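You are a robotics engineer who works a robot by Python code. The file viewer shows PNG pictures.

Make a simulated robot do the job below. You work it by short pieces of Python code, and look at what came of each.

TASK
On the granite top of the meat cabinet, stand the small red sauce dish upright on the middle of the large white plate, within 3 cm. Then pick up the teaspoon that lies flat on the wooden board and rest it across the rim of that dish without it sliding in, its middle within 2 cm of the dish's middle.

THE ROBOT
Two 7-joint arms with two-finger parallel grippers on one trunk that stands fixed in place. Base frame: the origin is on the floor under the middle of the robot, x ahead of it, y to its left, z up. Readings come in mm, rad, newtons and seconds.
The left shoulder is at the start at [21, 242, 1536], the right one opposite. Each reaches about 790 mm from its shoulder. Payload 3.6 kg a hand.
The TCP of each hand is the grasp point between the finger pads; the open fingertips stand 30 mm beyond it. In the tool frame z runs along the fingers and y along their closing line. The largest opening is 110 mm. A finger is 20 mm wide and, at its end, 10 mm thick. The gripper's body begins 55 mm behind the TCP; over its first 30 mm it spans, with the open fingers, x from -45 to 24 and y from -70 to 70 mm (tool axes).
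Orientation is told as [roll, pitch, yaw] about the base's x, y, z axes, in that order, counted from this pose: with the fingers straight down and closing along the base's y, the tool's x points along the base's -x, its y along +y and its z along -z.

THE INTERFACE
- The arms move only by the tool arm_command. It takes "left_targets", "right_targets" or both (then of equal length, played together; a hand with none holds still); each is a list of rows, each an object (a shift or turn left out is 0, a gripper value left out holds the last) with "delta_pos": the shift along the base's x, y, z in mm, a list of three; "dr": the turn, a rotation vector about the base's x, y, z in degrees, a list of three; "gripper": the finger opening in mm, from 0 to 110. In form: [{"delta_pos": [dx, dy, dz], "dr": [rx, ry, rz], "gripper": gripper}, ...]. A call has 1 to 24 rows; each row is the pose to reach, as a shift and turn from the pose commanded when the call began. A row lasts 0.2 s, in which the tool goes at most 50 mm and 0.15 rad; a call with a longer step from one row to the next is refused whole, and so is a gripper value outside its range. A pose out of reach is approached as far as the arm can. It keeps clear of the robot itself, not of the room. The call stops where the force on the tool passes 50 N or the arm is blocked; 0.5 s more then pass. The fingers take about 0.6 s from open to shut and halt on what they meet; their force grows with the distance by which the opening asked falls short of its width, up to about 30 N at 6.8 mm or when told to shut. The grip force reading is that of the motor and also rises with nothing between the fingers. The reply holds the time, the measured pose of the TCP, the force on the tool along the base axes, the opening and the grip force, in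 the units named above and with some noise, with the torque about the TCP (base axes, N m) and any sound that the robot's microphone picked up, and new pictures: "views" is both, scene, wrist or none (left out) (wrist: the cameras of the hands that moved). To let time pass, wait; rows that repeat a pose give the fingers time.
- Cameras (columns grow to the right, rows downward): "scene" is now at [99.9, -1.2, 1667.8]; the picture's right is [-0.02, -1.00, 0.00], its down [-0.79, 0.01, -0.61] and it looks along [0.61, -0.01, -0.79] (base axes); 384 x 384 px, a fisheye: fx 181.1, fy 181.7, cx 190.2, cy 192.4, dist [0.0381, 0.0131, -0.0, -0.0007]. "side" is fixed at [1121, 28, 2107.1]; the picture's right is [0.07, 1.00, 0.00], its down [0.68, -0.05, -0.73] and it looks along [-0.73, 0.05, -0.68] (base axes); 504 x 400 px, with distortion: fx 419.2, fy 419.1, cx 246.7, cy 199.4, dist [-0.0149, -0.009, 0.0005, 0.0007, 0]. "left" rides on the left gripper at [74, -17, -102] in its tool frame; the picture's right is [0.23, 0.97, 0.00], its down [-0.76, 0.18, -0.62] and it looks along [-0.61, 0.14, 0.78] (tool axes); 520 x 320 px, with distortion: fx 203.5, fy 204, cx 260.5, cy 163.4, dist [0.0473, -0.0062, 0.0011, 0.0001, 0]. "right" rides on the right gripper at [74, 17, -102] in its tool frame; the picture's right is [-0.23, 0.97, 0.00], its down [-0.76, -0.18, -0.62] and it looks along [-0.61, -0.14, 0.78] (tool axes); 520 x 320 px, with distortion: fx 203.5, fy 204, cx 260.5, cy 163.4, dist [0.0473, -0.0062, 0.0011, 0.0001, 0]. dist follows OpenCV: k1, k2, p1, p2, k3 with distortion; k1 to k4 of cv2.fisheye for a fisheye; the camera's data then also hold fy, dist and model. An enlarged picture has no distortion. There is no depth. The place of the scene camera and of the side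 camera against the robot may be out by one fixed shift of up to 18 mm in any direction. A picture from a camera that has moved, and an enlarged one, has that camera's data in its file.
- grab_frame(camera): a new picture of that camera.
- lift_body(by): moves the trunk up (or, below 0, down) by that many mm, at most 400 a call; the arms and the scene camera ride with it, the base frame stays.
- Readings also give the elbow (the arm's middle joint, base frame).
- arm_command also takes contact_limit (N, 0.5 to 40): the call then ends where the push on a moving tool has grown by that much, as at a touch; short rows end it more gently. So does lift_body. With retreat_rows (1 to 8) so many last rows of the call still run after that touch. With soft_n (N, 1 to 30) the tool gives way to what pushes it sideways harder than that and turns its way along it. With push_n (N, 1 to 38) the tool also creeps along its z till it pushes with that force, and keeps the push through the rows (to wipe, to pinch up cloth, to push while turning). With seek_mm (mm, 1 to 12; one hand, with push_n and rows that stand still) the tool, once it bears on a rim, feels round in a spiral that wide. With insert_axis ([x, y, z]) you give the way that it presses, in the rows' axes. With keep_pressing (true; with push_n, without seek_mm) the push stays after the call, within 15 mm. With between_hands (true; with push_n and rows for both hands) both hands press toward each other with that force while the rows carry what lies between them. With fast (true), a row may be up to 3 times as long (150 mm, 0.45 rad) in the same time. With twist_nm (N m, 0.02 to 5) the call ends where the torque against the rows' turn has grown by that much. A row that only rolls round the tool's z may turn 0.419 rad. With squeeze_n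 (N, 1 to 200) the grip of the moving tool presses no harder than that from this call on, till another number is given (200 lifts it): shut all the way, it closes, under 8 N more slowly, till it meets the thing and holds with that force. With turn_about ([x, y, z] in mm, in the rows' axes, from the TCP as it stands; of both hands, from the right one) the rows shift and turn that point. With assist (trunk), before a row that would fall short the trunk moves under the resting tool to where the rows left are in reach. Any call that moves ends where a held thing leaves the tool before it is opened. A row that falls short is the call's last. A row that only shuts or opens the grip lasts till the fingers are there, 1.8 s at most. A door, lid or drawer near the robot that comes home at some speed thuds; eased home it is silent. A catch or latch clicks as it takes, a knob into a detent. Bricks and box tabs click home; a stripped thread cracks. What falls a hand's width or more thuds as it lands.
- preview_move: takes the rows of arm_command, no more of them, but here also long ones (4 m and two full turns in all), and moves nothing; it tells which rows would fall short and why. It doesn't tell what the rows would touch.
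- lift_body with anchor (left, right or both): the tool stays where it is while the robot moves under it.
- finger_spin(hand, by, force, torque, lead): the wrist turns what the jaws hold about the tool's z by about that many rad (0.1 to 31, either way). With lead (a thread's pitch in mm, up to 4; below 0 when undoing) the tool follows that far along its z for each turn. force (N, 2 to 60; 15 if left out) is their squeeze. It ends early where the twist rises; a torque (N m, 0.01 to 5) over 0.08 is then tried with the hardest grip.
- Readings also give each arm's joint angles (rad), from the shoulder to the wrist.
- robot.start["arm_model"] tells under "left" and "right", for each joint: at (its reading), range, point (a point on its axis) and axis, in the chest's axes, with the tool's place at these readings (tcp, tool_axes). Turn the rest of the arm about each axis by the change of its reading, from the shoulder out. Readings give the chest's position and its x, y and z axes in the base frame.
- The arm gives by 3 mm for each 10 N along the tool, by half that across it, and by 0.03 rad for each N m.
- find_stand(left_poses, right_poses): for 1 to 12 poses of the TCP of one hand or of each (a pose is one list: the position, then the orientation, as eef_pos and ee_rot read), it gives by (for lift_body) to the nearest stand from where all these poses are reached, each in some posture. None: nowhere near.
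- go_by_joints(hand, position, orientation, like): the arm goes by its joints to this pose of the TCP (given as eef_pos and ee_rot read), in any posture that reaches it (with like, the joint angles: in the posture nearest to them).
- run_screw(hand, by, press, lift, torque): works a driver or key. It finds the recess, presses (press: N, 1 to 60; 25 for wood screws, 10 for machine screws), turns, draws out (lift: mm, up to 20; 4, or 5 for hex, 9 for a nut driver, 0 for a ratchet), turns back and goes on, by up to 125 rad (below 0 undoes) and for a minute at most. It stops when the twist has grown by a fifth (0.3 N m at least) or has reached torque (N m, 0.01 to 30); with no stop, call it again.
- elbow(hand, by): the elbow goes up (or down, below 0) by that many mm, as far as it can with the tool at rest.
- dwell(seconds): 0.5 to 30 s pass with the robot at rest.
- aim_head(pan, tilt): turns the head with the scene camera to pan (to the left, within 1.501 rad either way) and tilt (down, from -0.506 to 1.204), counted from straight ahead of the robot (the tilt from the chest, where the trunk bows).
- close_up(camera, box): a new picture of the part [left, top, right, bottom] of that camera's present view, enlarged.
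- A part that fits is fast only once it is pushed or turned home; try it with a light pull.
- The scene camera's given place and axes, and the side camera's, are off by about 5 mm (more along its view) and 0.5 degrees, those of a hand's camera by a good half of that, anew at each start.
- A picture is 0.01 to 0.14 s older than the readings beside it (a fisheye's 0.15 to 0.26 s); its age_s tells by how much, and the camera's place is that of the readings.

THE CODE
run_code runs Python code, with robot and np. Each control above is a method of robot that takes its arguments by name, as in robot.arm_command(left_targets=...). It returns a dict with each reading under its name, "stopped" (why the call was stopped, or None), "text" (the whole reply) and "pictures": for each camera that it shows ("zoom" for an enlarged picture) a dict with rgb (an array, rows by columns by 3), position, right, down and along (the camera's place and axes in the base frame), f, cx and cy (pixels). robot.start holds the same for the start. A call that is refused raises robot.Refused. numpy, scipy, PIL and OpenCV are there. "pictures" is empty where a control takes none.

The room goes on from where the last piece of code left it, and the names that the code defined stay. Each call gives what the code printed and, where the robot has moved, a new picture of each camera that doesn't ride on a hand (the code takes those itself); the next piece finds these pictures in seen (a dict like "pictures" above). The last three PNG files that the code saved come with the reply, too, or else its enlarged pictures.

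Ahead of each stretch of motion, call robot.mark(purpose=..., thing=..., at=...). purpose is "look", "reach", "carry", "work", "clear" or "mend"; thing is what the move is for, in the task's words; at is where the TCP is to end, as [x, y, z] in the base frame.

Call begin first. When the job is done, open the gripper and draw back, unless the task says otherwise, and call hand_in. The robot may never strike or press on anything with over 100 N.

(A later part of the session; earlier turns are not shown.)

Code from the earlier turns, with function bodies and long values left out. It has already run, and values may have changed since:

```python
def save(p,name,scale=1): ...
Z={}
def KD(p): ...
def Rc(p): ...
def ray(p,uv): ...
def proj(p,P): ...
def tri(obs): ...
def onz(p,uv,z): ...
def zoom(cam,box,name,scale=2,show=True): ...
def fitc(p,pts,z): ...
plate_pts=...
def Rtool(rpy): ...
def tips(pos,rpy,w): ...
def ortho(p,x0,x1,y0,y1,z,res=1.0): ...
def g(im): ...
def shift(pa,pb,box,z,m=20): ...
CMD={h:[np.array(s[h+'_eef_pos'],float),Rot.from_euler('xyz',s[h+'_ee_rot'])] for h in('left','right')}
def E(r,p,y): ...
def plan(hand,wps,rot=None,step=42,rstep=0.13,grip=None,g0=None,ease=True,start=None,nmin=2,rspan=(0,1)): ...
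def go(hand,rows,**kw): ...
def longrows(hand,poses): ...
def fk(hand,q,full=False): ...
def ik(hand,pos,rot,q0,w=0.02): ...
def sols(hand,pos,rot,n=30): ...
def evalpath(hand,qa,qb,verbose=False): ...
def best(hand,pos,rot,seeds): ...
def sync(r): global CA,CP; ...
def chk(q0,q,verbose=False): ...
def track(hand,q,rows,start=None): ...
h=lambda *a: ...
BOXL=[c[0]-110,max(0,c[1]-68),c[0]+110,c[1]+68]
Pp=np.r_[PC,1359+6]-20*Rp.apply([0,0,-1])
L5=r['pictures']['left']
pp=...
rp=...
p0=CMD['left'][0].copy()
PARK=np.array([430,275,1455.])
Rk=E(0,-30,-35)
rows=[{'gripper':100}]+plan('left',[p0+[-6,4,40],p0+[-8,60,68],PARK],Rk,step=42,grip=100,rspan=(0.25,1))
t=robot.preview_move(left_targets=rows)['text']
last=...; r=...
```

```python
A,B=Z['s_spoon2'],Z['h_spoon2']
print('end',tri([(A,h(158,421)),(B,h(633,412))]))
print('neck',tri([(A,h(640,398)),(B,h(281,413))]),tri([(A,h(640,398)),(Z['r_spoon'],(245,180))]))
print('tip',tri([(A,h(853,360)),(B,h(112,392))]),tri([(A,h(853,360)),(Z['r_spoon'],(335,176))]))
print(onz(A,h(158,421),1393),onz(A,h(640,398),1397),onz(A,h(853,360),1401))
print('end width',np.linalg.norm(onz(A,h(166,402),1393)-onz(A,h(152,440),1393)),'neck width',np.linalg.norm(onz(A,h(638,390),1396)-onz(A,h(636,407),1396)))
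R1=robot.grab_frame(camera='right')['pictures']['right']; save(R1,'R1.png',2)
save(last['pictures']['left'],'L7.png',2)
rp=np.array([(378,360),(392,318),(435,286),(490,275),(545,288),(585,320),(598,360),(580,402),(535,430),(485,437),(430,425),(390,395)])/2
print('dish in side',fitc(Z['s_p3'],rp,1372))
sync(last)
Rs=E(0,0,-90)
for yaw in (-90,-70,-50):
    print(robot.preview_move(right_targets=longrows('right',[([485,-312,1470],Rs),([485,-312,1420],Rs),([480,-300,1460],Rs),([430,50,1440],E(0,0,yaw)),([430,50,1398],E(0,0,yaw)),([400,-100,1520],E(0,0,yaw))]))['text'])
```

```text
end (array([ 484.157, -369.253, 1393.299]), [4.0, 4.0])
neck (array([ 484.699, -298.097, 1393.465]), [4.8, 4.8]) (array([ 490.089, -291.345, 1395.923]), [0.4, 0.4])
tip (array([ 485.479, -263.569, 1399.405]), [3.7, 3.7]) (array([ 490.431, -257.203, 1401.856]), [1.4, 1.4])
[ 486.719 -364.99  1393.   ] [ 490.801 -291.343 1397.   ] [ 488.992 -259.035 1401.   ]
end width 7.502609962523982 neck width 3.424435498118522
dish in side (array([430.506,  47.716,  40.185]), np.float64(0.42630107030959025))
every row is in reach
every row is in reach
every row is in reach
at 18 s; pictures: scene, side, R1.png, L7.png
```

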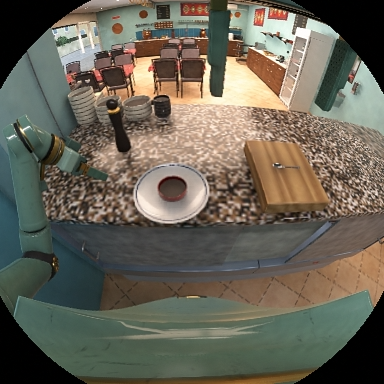

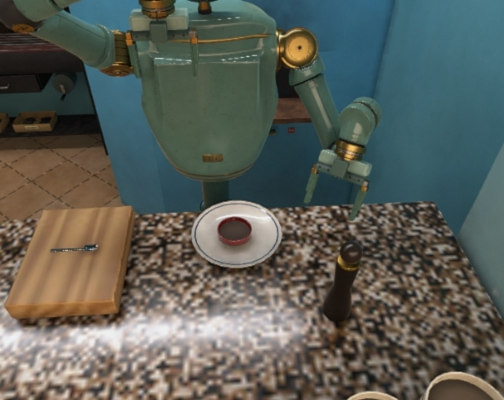

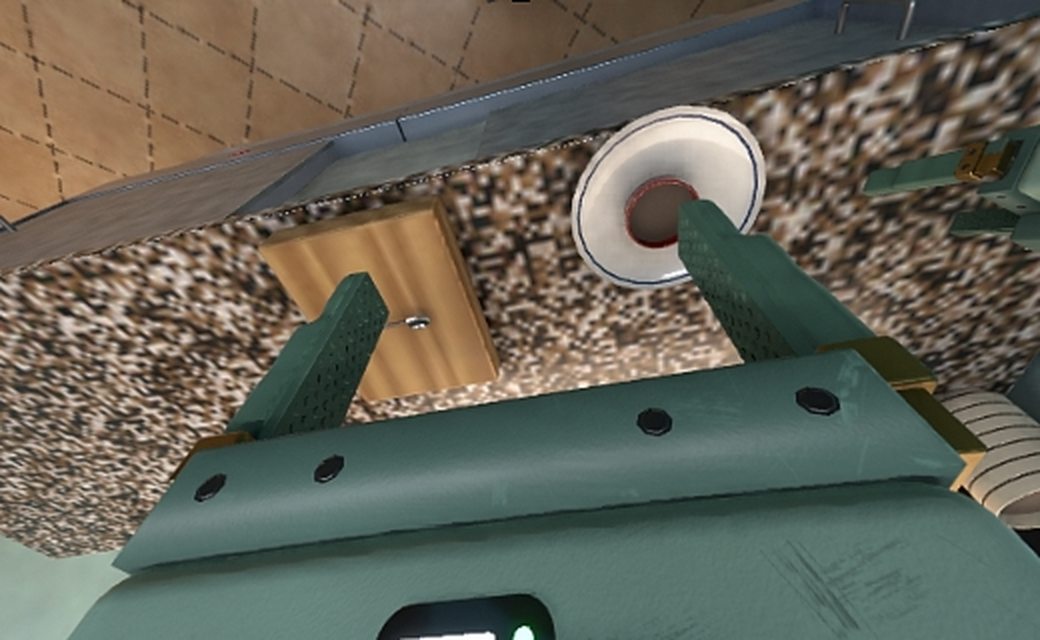

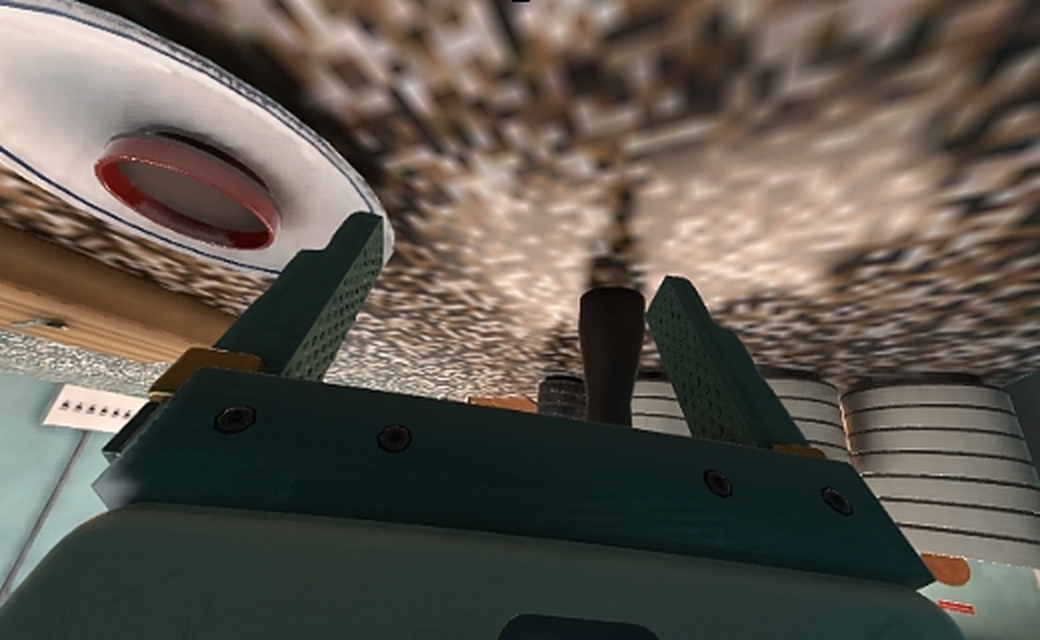

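```python
Rs=E(0,0,-90.5); SG=np.array([489,-313,1423.])
rows=plan('right',[[470,-295,1530],SG+[0,0,27]],Rs,step=44,rstep=0.145,grip=32,g0=110)
t=robot.preview_move(right_targets=rows)['text']; print(len(rows),t)
if t.startswith('every'):
    robot.mark(purpose='reach',thing='teaspoon',at=SG.tolist())
    r=go('right',rows,views='wrist'); last=r
    R2=r['pictures']['right']
    c=proj(R2,[489,-311,1400]); zoom('right',[c[0]-90,c[1]-60,c[0]+90,c[1]+55],'r_sp2')
    zoom('side',[35,212,113,273],'s_sp2')
    zoom('scene',[264,140,310,186],'h_sp2')
```

```text
13 every row is in reach
t: 21.7
left_eef_pos: [431.5, 277.1, 1455.4]
left_ee_rot: [0.002, -0.525, -0.61]
left_ft_force: [0.7, 0.2, 0.5]
left_wrist_torque: [0.02, 0.0, 0.04]
left_gripper_width: 100.4
left_grasp_force: 0.1
left_joint angles: [0.468, 0.408, 0.056, 2.119, 2.726, 2.775, 1.731]
left_elbow: [174.4, 364.7, 1390.4]
right_eef_pos: [489.4, -312.8, 1451.6]
right_ee_rot: [-0.004, -0.001, -1.577]
right_ft_force: [-0.6, -0.2, 0.8]
right_wrist_torque: [0.0, -0.01, 0.0]
right_gripper_width: 31.9
right_grasp_force: 0.0
right_joint angles: [1.702, 0.866, -1.751, 1.515, -2.049, 1.815, -1.496]
right_elbow: [242.3, -460.5, 1657.8]
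right joints allow a turn about the tool's z of: [4.887, -1.571]
trunk travel left (down, up): [-749.0, 14.0]
chest position: [1.2, -0.4, 1634.6]
chest axes: [[1.0, 0.0, 0.0], [0.0, 1.0, 0.0], [0.0, 0.0, 1.0]]
head pan, tilt: [-0.016, 0.915]
at 22 s; pictures: scene, side, r_sp2.png, s_sp2.png, h_sp2.png
```

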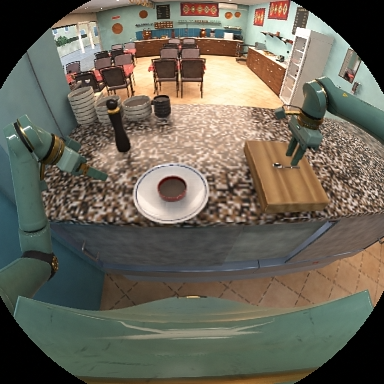

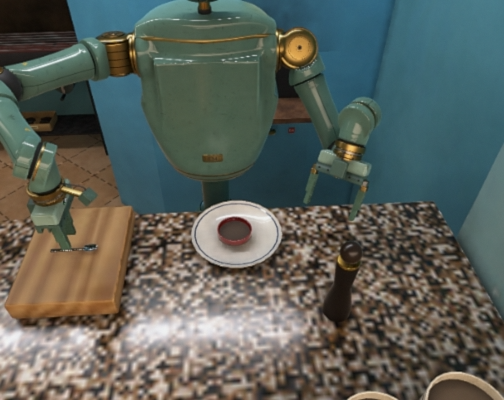

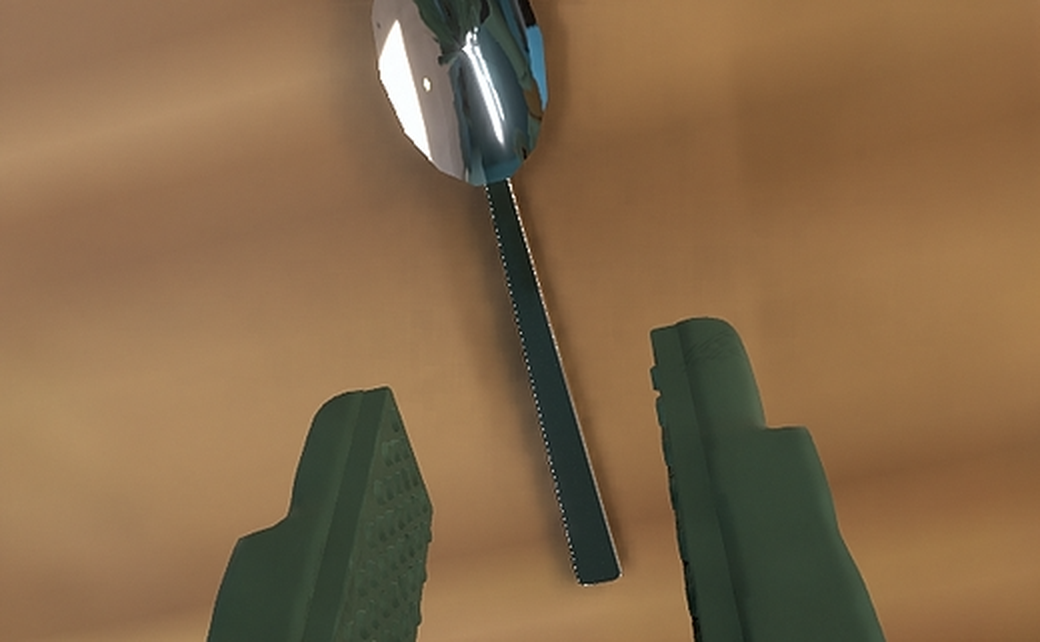

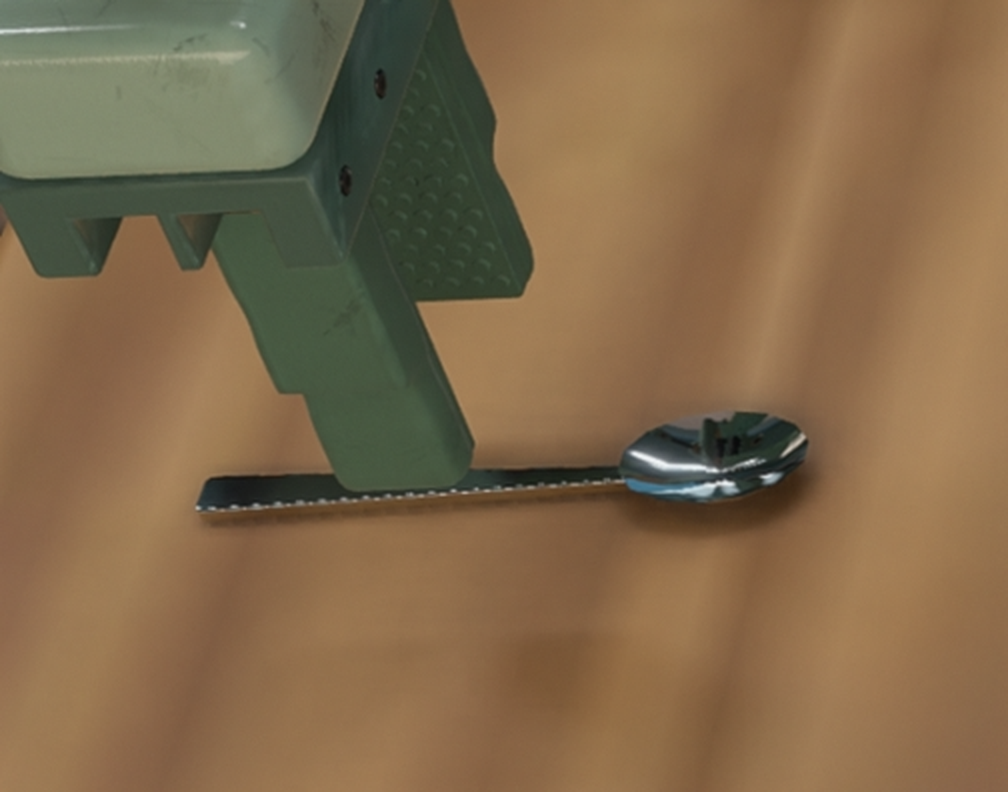

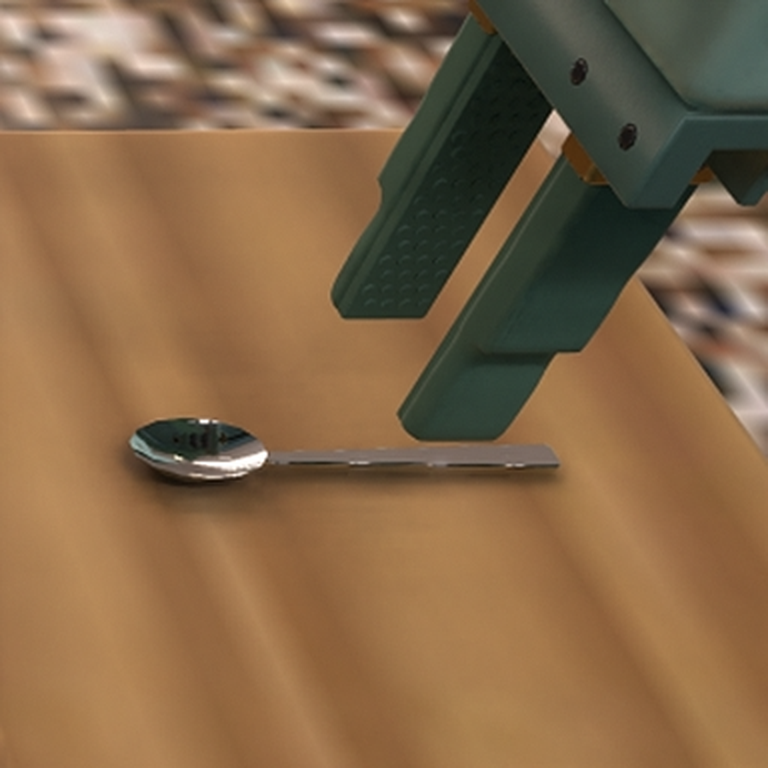

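```python
def T2B(r,hand,v): return np.array(r[hand+'_eef_pos'])+Rtool(r[hand+'_ee_rot'])@np.array(v,float)
def fix(p,pairs):
    # shift the camera so that the rays pass through known points
    d=[]
    for uv,X in pairs:
        v=ray(p,uv); w=X-p['position']; d.append(w-v*(w@v))
    d=np.mean(d,0); print('shift',d); return d
def sh(p,d): q=dict(p); q['position']=p['position']+d; return q
W=lambda *v:T2B(last,'right',v)
dR=fix(Z['r_sp2'],[(h(388,387),W(9,-16.3,30)),(h(432,508),W(-9,-16.3,30)),(h(651,330),W(9,16.3,30))])
dS=fix(Z['s_sp2'],[(h(521,295),W(9,-16.3,30))])
dH=fix(Z['h_sp2'],[(h(342,318),W(9,16.3,30)),(h(420,318),W(-9,16.3,30))])
A,B,C=sh(Z['r_sp2'],dR),sh(Z['s_sp2'],dS),sh(Z['h_sp2'],dH)
print('tip width',onz(C,h(342,318),1421.6)-onz(C,h(420,318),1421.6))
print('end',tri([(A,h(599,582)),(B,h(202,494)),(C,h(554,454))]))
print('neck',tri([(A,h(498,183)),(B,h(620,473)),(C,h(268,456))]))
print('tip',tri([(B,h(808,442)),(C,h(130,441))]))
c=proj(R2,[489,-275,1398]); zoom('right',[c[0]-60,c[1]-42,c[0]+60,c[1]+34],'r_bowl')
L7=robot.grab_frame(camera='left')['pictures']['left']
c=proj(L7,[489,-311,1405]); zoom('left',[max(0,c[0]-24),c[1]-15,c[0]+24,c[1]+15],'l_sp')
```

```text
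shift [-1.328  0.893 -0.32 ]
shift [ 0.998  1.874 -1.862]
shift [ 4.642  9.071 -3.036]
tip width [ 0.292 18.621  0.   ]
end (array([ 488.758, -362.717, 1392.453]), [0.1, 0.2, 0.3])
neck (array([ 489.002, -291.63 , 1392.558]), [0.5, 0.5, 0.9])
tip (array([ 489.374, -257.216, 1397.943]), [0.4, 0.4])
at 22 s; pictures: r_bowl.png, l_sp.png
```

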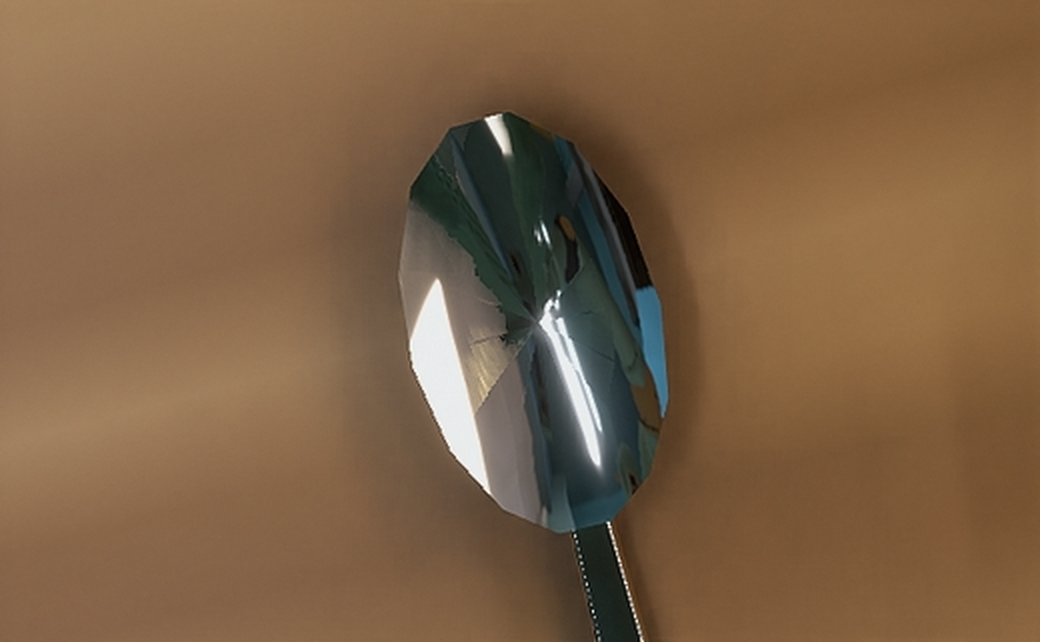

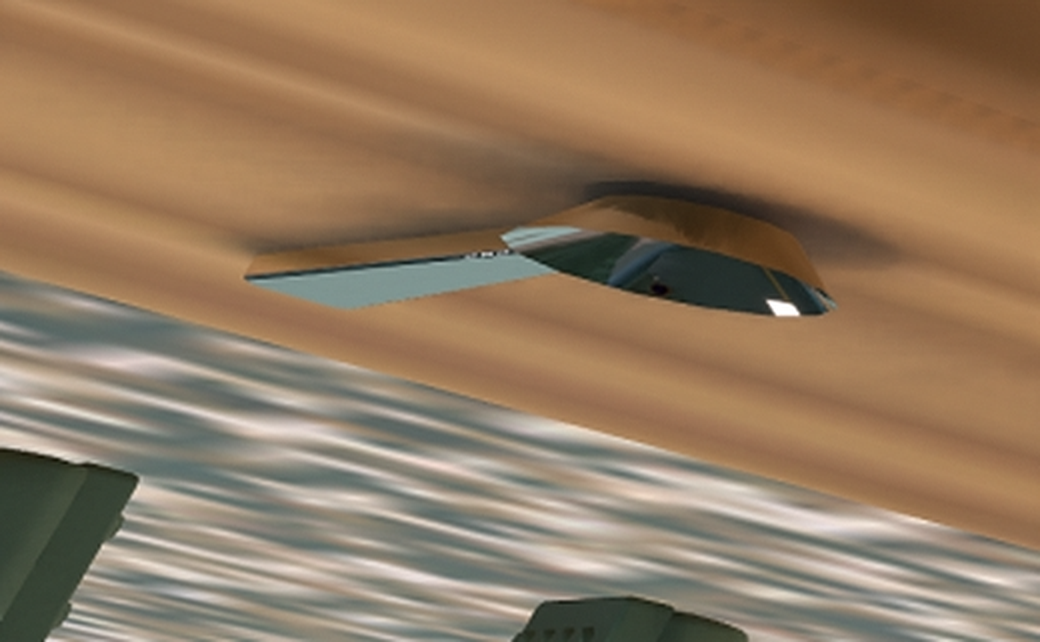

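```python
robot.mark(purpose='reach',thing='teaspoon',at=[489,-311,1419.5])
print(CMD['right'][0])
rows=[{'delta_pos':[-0.1*min(k,3),0.6*min(k,3),-d],'gripper':24} for k,d in enumerate([5,10,15,20,24,27,29,30.5,32,33.5,35,36.5],1)]
c0=CMD['right'][1]
r=go('right',rows,contact_limit=2.5); last=r; CMD['right'][1]=c0
R3=robot.grab_frame(camera='right')['pictures']['right']
c=proj(R3,[489,-305,1392]); BOXR=[c[0]-130,c[1]-88,c[0]+130,c[1]+72]; zoom('right',BOXR,'r_sp3')
c=proj(L7,[489,-311,1398]); zoom('left',[max(0,c[0]-24),c[1]-15,c[0]+24,c[1]+15],'l_sp3')
zoom('scene',[264,140,310,186],'h_sp3')
```

```text
[ 489. -313. 1450.]
t: 24.2
left_eef_pos: [431.1, 277.2, 1455.5]
left_ee_rot: [0.002, -0.525, -0.61]
left_ft_force: [0.2, -0.3, 0.4]
left_wrist_torque: [0.0, -0.01, 0.0]
left_gripper_width: 100.4
left_grasp_force: 0.1
left_joint angles: [0.468, 0.408, 0.056, 2.119, 2.726, 2.775, 1.731]
left_elbow: [174.4, 364.7, 1390.4]
right_eef_pos: [489.0, -311.0, 1421.6]
right_ee_rot: [-0.004, -0.001, -1.577]
right_ft_force: [-1.5, -0.2, 1.3]
right_wrist_torque: [0.04, -0.01, -0.01]
right_gripper_width: 23.8
right_grasp_force: 0.1
right_joint angles: [1.634, 0.866, -1.747, 1.522, -2.058, 1.745, -1.452]
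right_elbow: [241.7, -462.0, 1646.1]
right joints allow a turn about the tool's z of: [4.887, -1.571]
trunk travel left (down, up): [-749.0, 14.0]
chest position: [0.8, -0.3, 1634.6]
chest axes: [[1.0, 0.0, 0.0002], [0.0, 1.0, 0.0], [-0.0002, 0.0, 1.0]]
head pan, tilt: [-0.016, 0.915]
stopped in row 10 (right hand): the force on the tool changed by as much as was asked; the commanded pose now lies on the row's line, as far along as the tool got
at 24 s; pictures: scene, side, r_sp3.png, l_sp3.png, h_sp3.png
```

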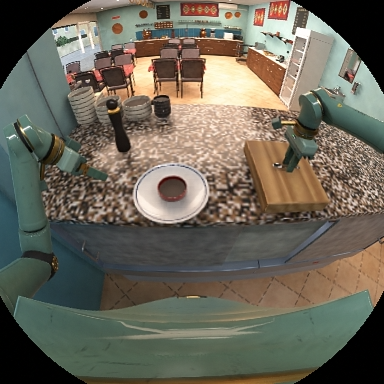

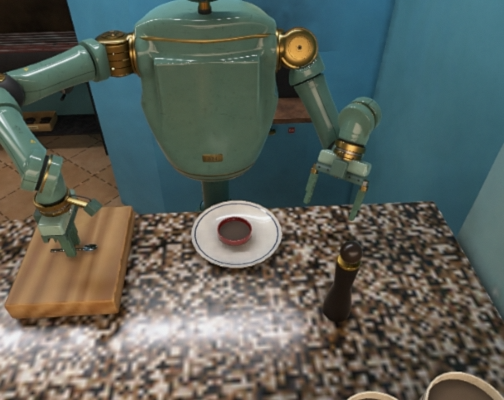

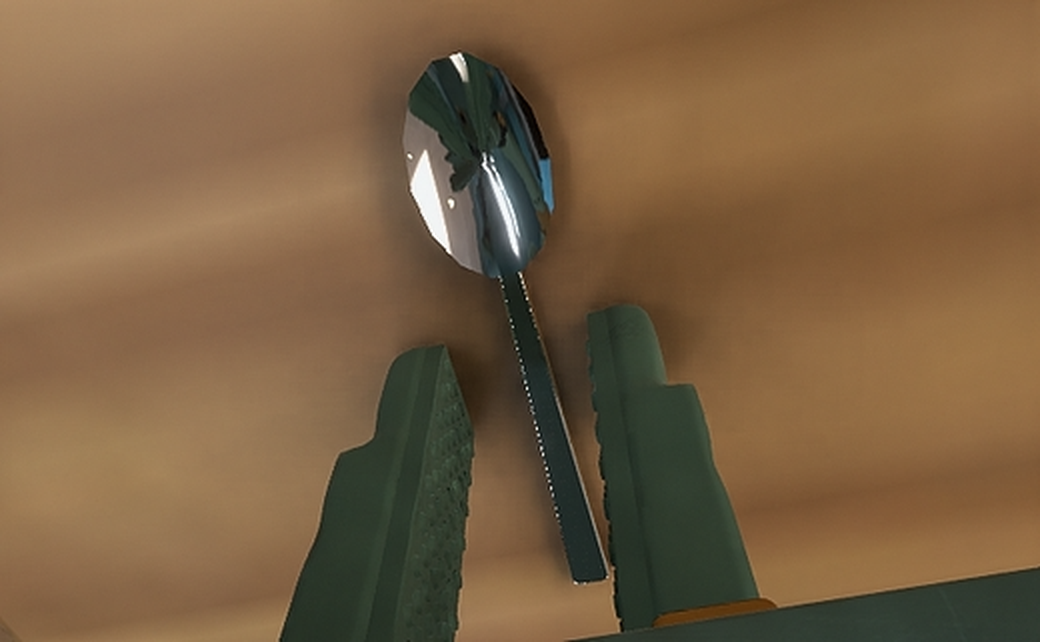

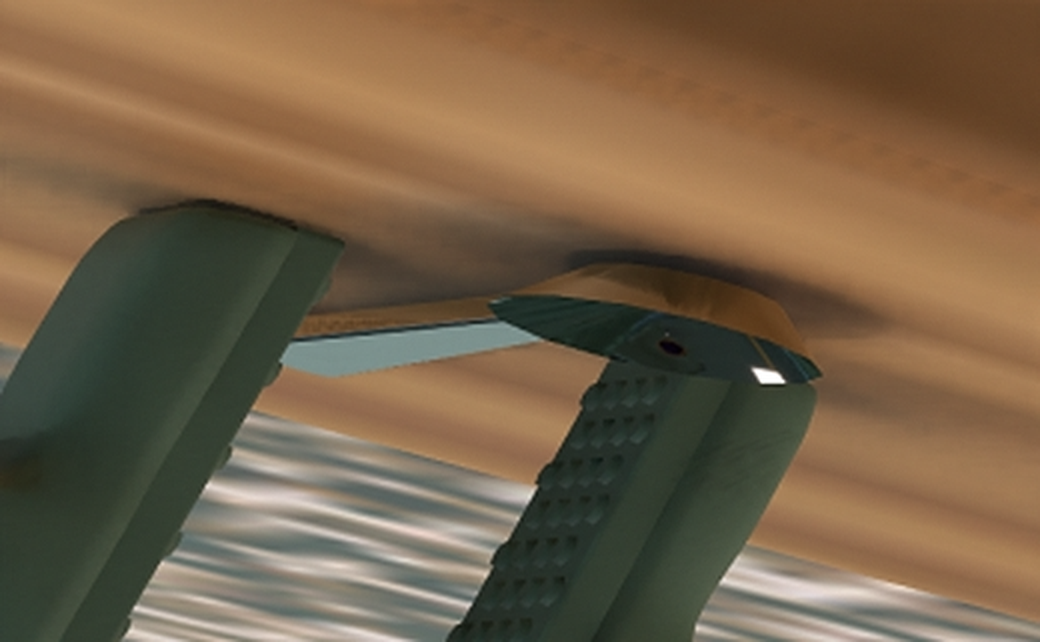

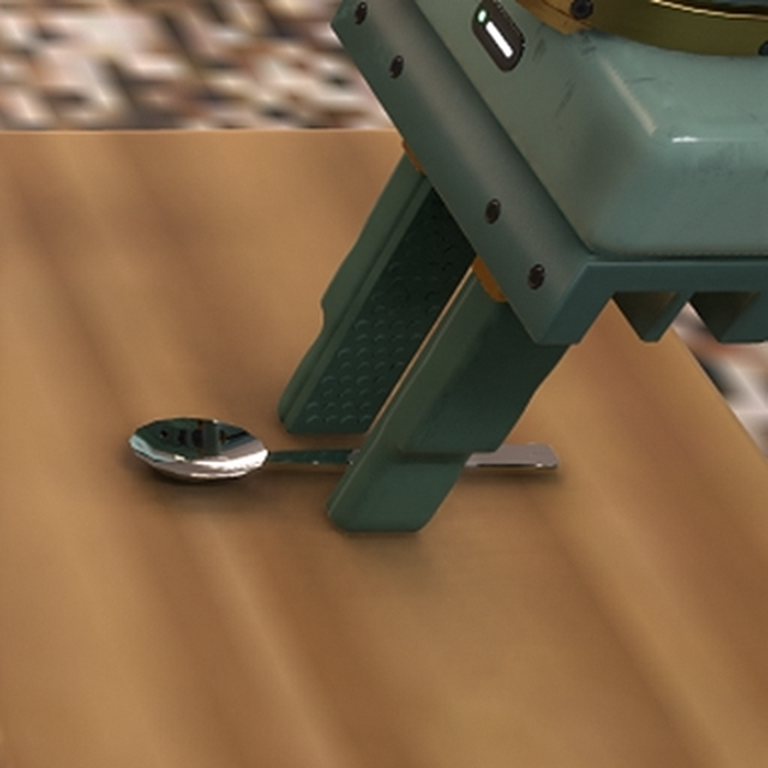

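```python
r=go('right',[{'gripper':0}],squeeze_n=16); last=r; GR=r
zoom('right',BOXR,'r_sp4')
zoom('left',[max(0,c[0]-24),c[1]-15,c[0]+24,c[1]+15],'l_sp4')
zoom('scene',[264,140,310,186],'h_sp4')
```

```text
t: 25.8
left_eef_pos: [431.5, 277.2, 1455.4]
left_ee_rot: [0.002, -0.525, -0.61]
left_ft_force: [0.0, -1.1, -0.3]
left_mean force: [-0.19, -0.13, -0.02]
left_wrist_torque: [0.02, 0.01, -0.01]
left_gripper_width: 100.4
left_grasp_force: 0.1
left_joint angles: [0.468, 0.408, 0.056, 2.119, 2.726, 2.775, 1.731]
left_elbow: [174.4, 364.7, 1390.4]
right_eef_pos: [488.8, -310.7, 1421.6]
right_ee_rot: [-0.003, -0.001, -1.577]
right_ft_force: [1.0, -0.1, 1.1]
right_mean force: [0.09, -0.09, 1.22]
right_wrist_torque: [-0.01, -0.01, 0.01]
right_gripper_width: 4.8
right_grasp_force: 15.7
right_joint angles: [1.635, 0.867, -1.747, 1.527, -2.059, 1.744, -1.45]
right_elbow: [242.9, -460.0, 1647.1]
right joints allow a turn about the tool's z of: [4.887, -1.571]
trunk travel left (down, up): [-749.0, 14.0]
chest position: [1.2, -0.2, 1634.6]
chest axes: [[1.0, 0.0, 0.0], [0.0, 1.0, 0.0], [0.0, 0.0, 1.0]]
head pan, tilt: [-0.016, 0.915]
at 26 s; pictures: scene, side, r_sp4.png, l_sp4.png, h_sp4.png
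```

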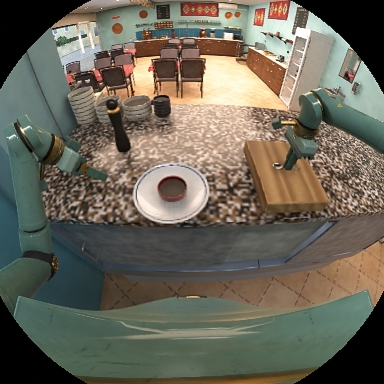

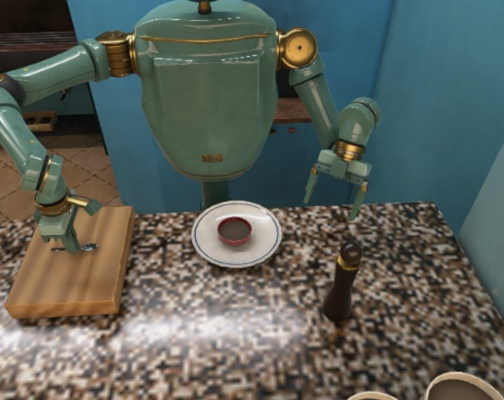

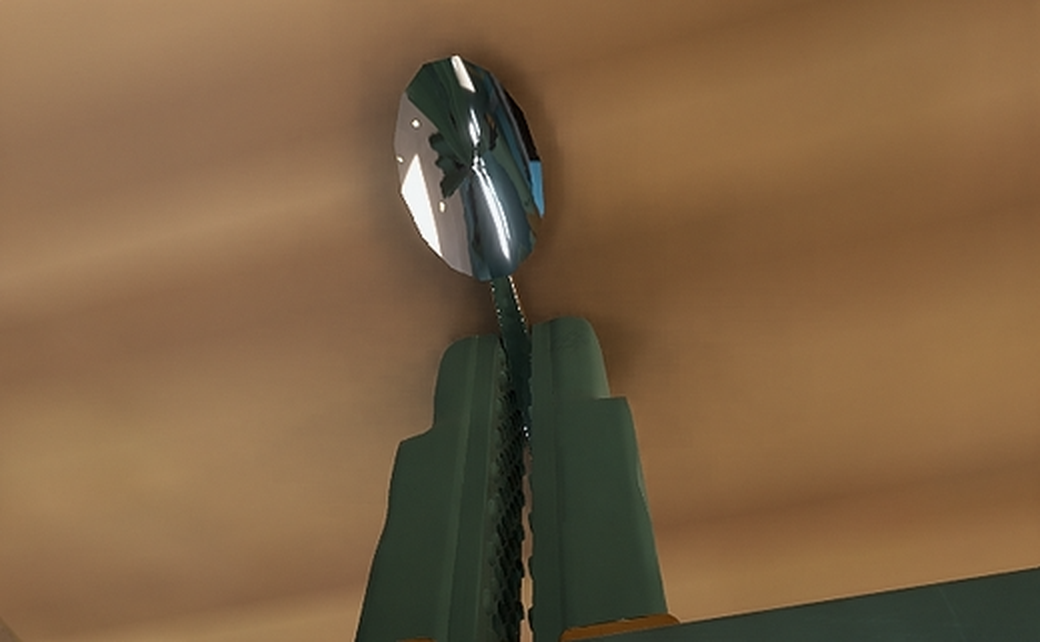

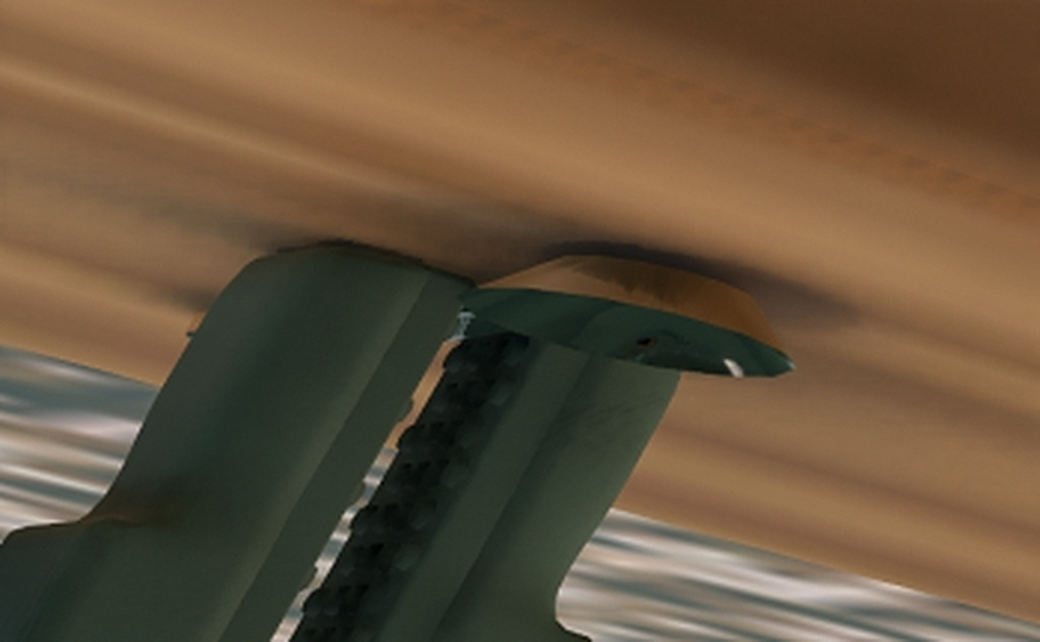

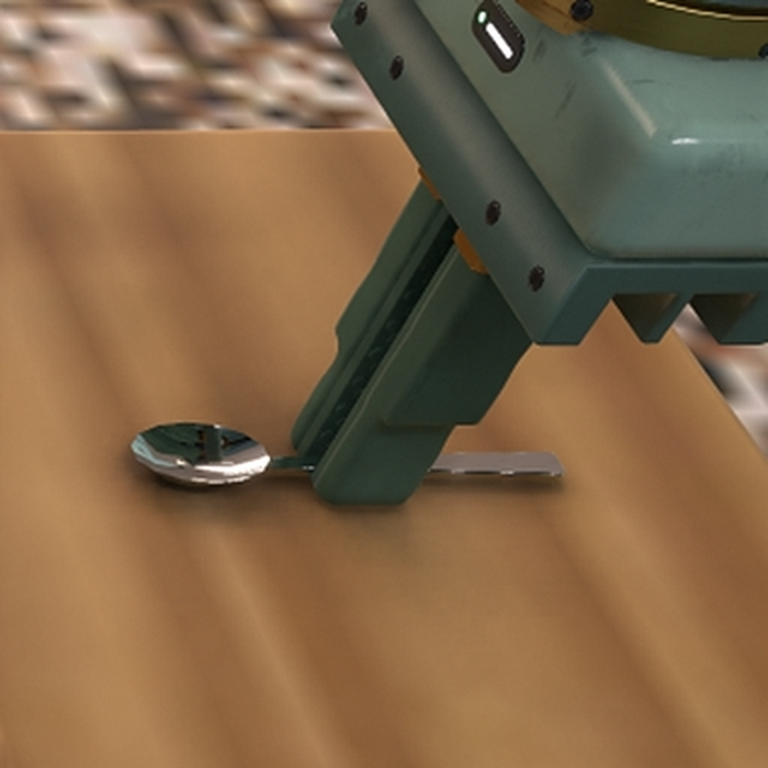

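```python
BS=[197,200,273,260]; BH=[149,163,197,211]; BL=[25,52,165,138]
zoom('side',BS,'s_d'); zoom('scene',BH,'h_d'); zoom('left',BL,'l_d')
```

```text
at 26 s; pictures: s_d.png, h_d.png, l_d.png
```

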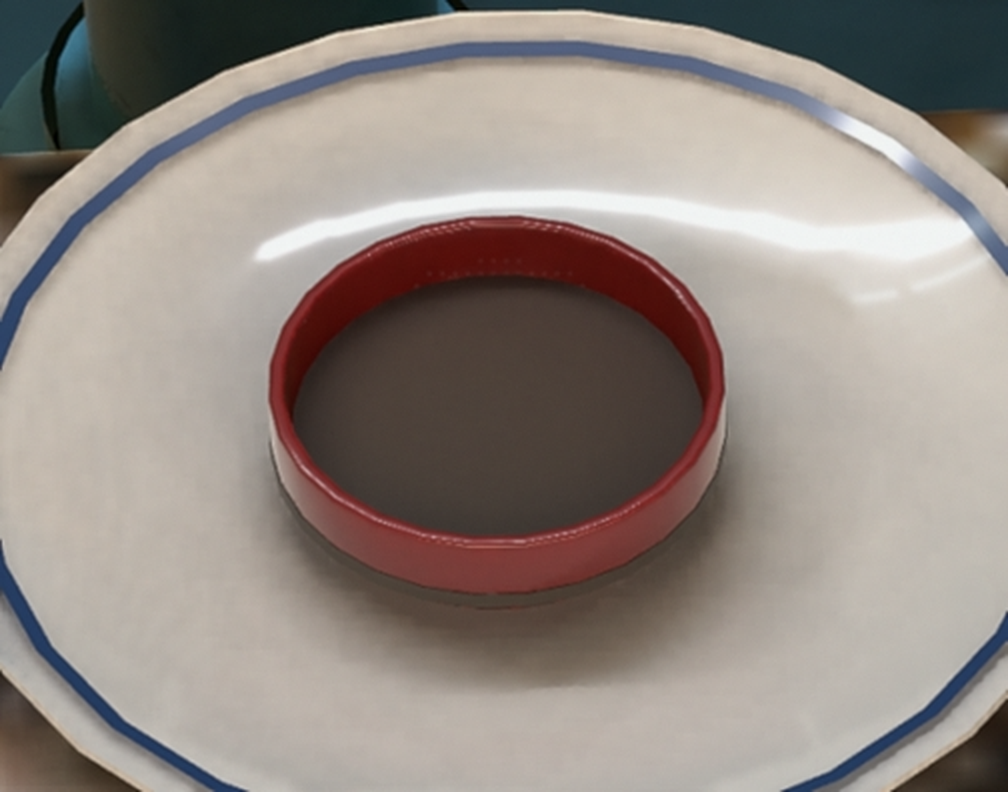

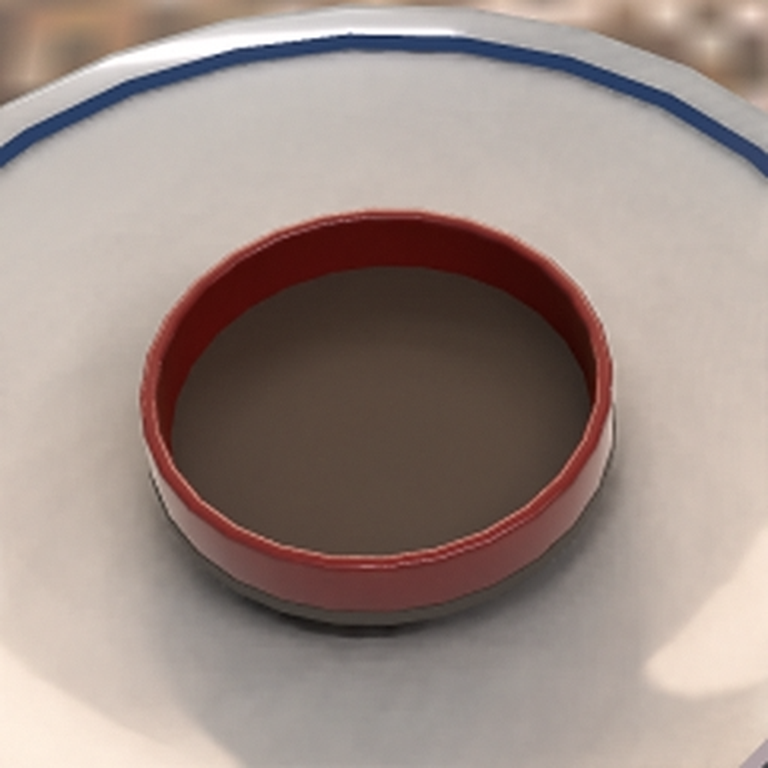

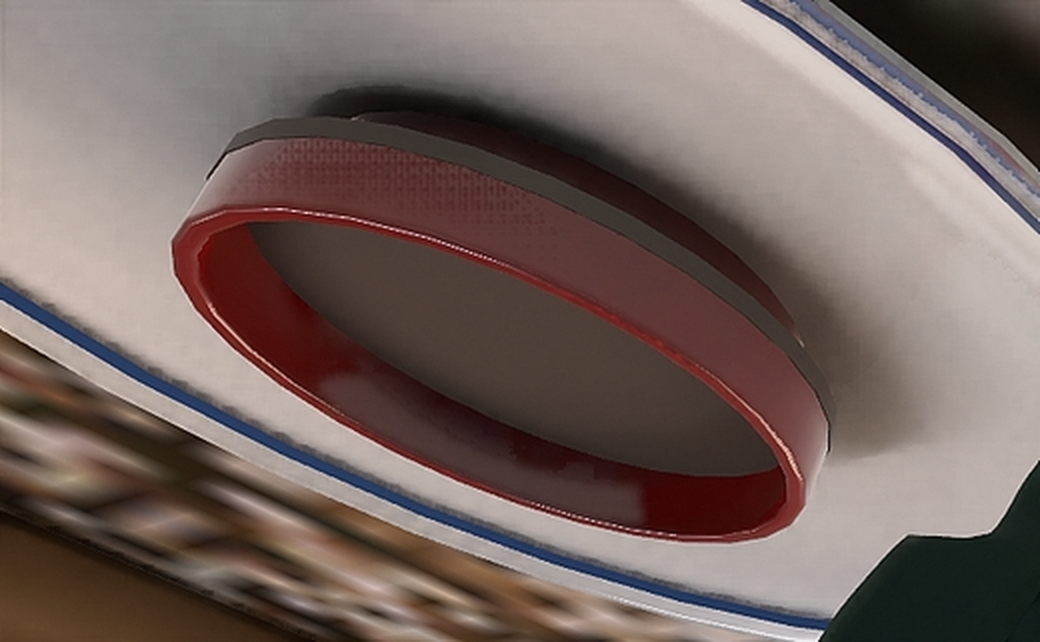

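```python
rim={'s_d':np.array([(277,390),(290,325),(335,270),(410,232),(500,220),(590,233),(660,272),(703,325),(717,390),(700,450),(655,498),(585,531),(500,542),(410,531),(335,496),(290,448)])/2,
'h_d':np.array([(149,400),(165,330),(215,268),(295,226),(385,215),(475,228),(550,268),(595,330),(604,395),(583,460),(530,515),(450,552),(365,562),(280,550),(205,514),(160,460)])/2,
'l_d':np.array([(186,255),(215,220),(280,212),(370,225),(460,251),(560,293),(650,338),(730,395),(785,460),(793,505),(755,535),(680,537),(580,517),(480,484),(380,438),(290,384),(215,315)])/2}
for z in (1369,1371,1373):
    print(z,fitc(sh(Z['s_d'],dS),rim['s_d'],z)[0],fitc(sh(Z['h_d'],dH),rim['h_d'],z)[0],fitc(Z['l_d'],rim['l_d'],z)[0])
p0=CMD['right'][0].copy(); PL=np.array([430.5,53,1401.])
rows=plan('right',[p0+[0,2,18],p0+[-12,70,34],[440,-30,1445],PL+[0,-4,24],PL+[0,0,14]],step=38)
t=robot.preview_move(right_targets=rows)['text']; print(len(rows),t)
if t.startswith('every'):
    robot.mark(purpose='carry',thing='teaspoon',at=PL.tolist())
    r=go('right',rows); last=r
    zoom('right',BOXR,'r_o'); zoom('side',BS,'s_o'); zoom('scene',BH,'h_o')
```

```text
1369 [429.796  49.41   40.575] [428.696  53.804  40.938] [433.288  42.554  41.27 ]
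1371 [431.676  49.357  40.464] [427.05   53.571  40.731] [431.728  46.695  40.667]
1373 [433.557  49.304  40.354] [425.404  53.338  40.524] [430.168  50.836  40.063]
13 every row is in reach
t: 28.8
left_eef_pos: [431.5, 277.1, 1455.6]
left_ee_rot: [0.002, -0.525, -0.61]
left_ft_force: [0.2, 0.3, 0.1]
left_wrist_torque: [0.0, 0.02, 0.01]
left_gripper_width: 100.4
left_grasp_force: 0.2
left_joint angles: [0.475, 0.414, 0.054, 2.119, 2.728, 2.782, 1.731]
left_elbow: [175.9, 367.5, 1393.5]
right_eef_pos: [429.0, 51.2, 1412.8]
right_ee_rot: [-0.008, 0.0, -1.577]
right_ft_force: [0.7, 0.3, -0.5]
right_wrist_torque: [0.01, 0.02, -0.03]
right_gripper_width: 4.8
right_grasp_force: 15.4
right_joint angles: [1.559, 0.024, -1.653, 1.354, -2.122, 1.799, -0.796]
right_elbow: [332.5, -220.2, 1626.2]
right joints allow a turn about the tool's z of: [4.189, -2.269]
trunk travel left (down, up): [-749.0, 14.0]
chest position: [-0.3, -0.8, 1632.6]
chest axes: [[1.0, 0.0, -0.0001], [0.0, 1.0, 0.0001], [0.0001, -0.0001, 1.0]]
head pan, tilt: [-0.016, 0.915]
at 29 s; pictures: scene, side, r_o.png, s_o.png, h_o.png
```

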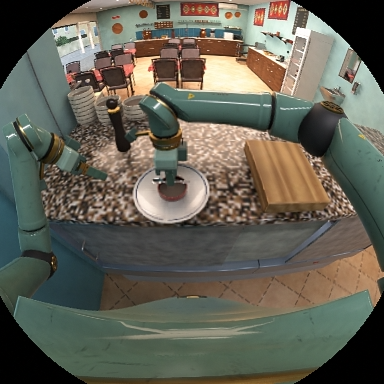

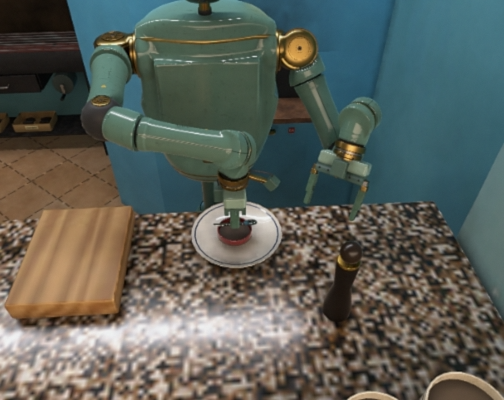

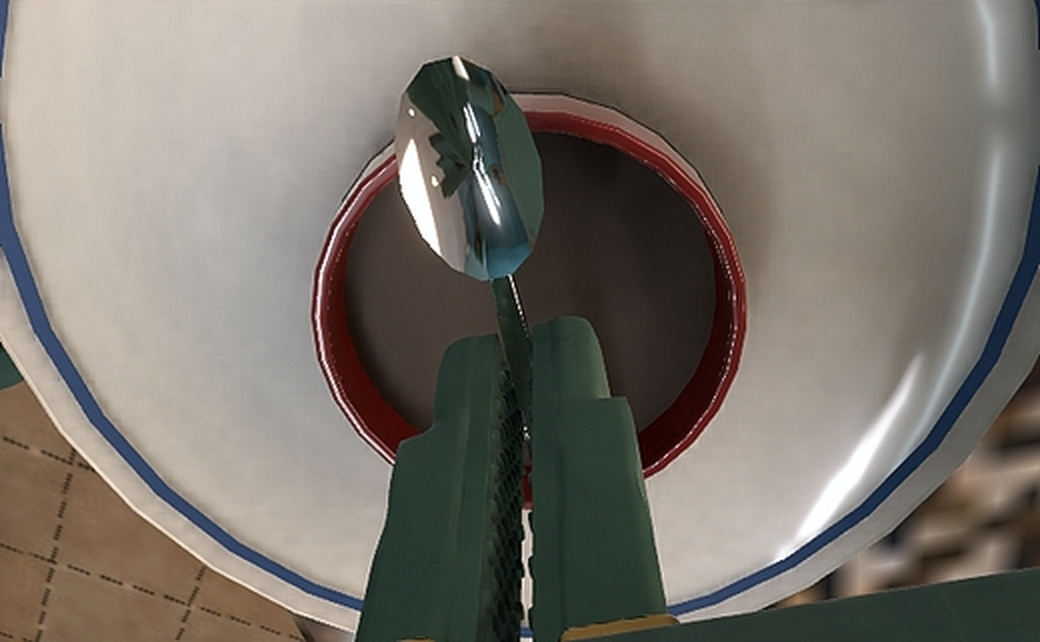

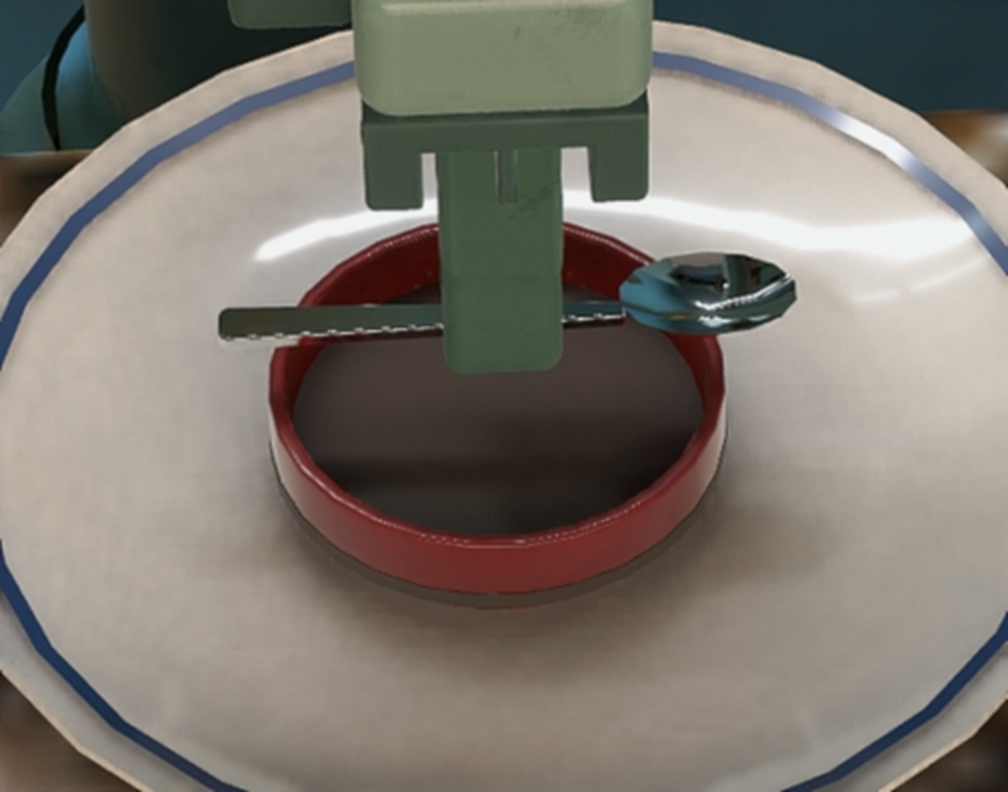

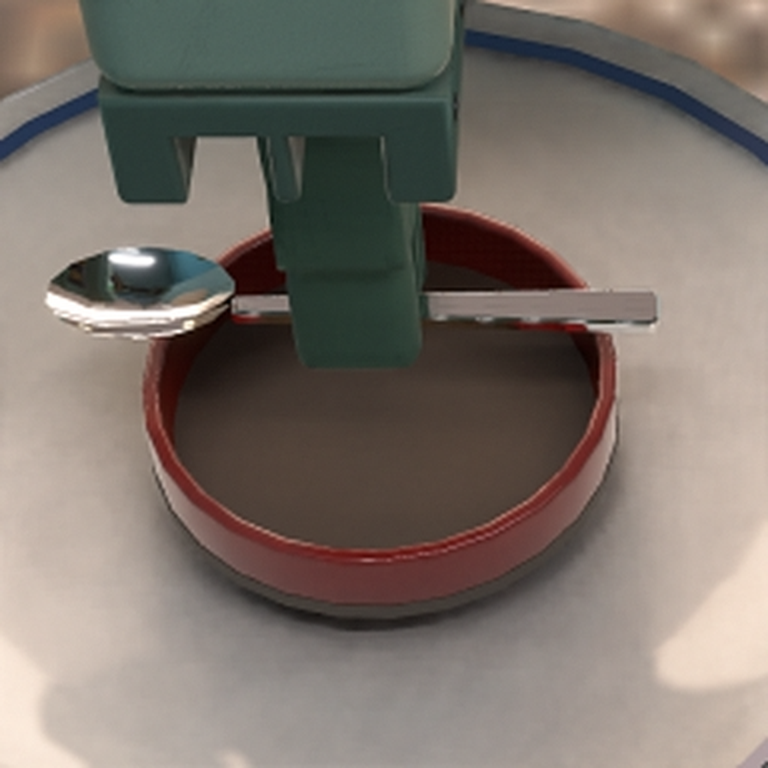

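```python
zr=1371
rim['h_o']=np.array([(152,395),(160,345),(255,240),(440,212),(500,232),(560,268),(607,390),(586,454),(533,509),(453,546),(368,555),(283,543),(208,508),(163,454)])/2
rim['r_o']=np.array([(321,300),(333,240),(370,185),(560,122),(630,143),(690,188),(727,245),(738,310),(725,380),(690,435),(655,465),(385,452),(345,400),(326,350)])/2
cs=fitc(Z['s_d'],rim['s_d'],zr)[0]; ch=fitc(Z['h_o'],rim['h_o'],zr)[0]
for z in(1369,1371,1373): print(z,fitc(sh(Z['r_o'],dR),rim['r_o'],z))
cr=fitc(Z['r_o'],rim['r_o'],zr)[0]
A=sh(Z['s_o'],-np.r_[cs[:2],zr]); B=sh(Z['h_o'],-np.r_[ch[:2],zr]); C=sh(Z['r_o'],-np.r_[cr[:2],zr])
print('end',tri([(A,h(219,323)),(B,h(656,306))]))
print('neck',tri([(A,h(621,309)),(B,h(234,303)),(C,h(503,278))]))
print('tip',tri([(A,h(795,286)),(B,h(48,292)),(C,h(447,57))]))
zoom('left',BL,'l_o')
```

```text
1369 (array([428.31 ,  50.783,  40.238]), np.float64(0.19020387270298378))
1371 (array([428.557,  51.794,  39.685]), np.float64(0.18759082780818884))
1373 (array([428.803,  52.805,  39.132]), np.float64(0.18497778291339015))
end (array([ -0.02 , -49.606,  17.919]), [0.0, 0.0])
neck (array([ 1.283, 22.758, 18.821]), [0.9, 1.3, 1.4])
tip (array([ 1.621, 54.661, 21.926]), [0.6, 1.3, 0.8])
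at 29 s; pictures: l_o.png
```

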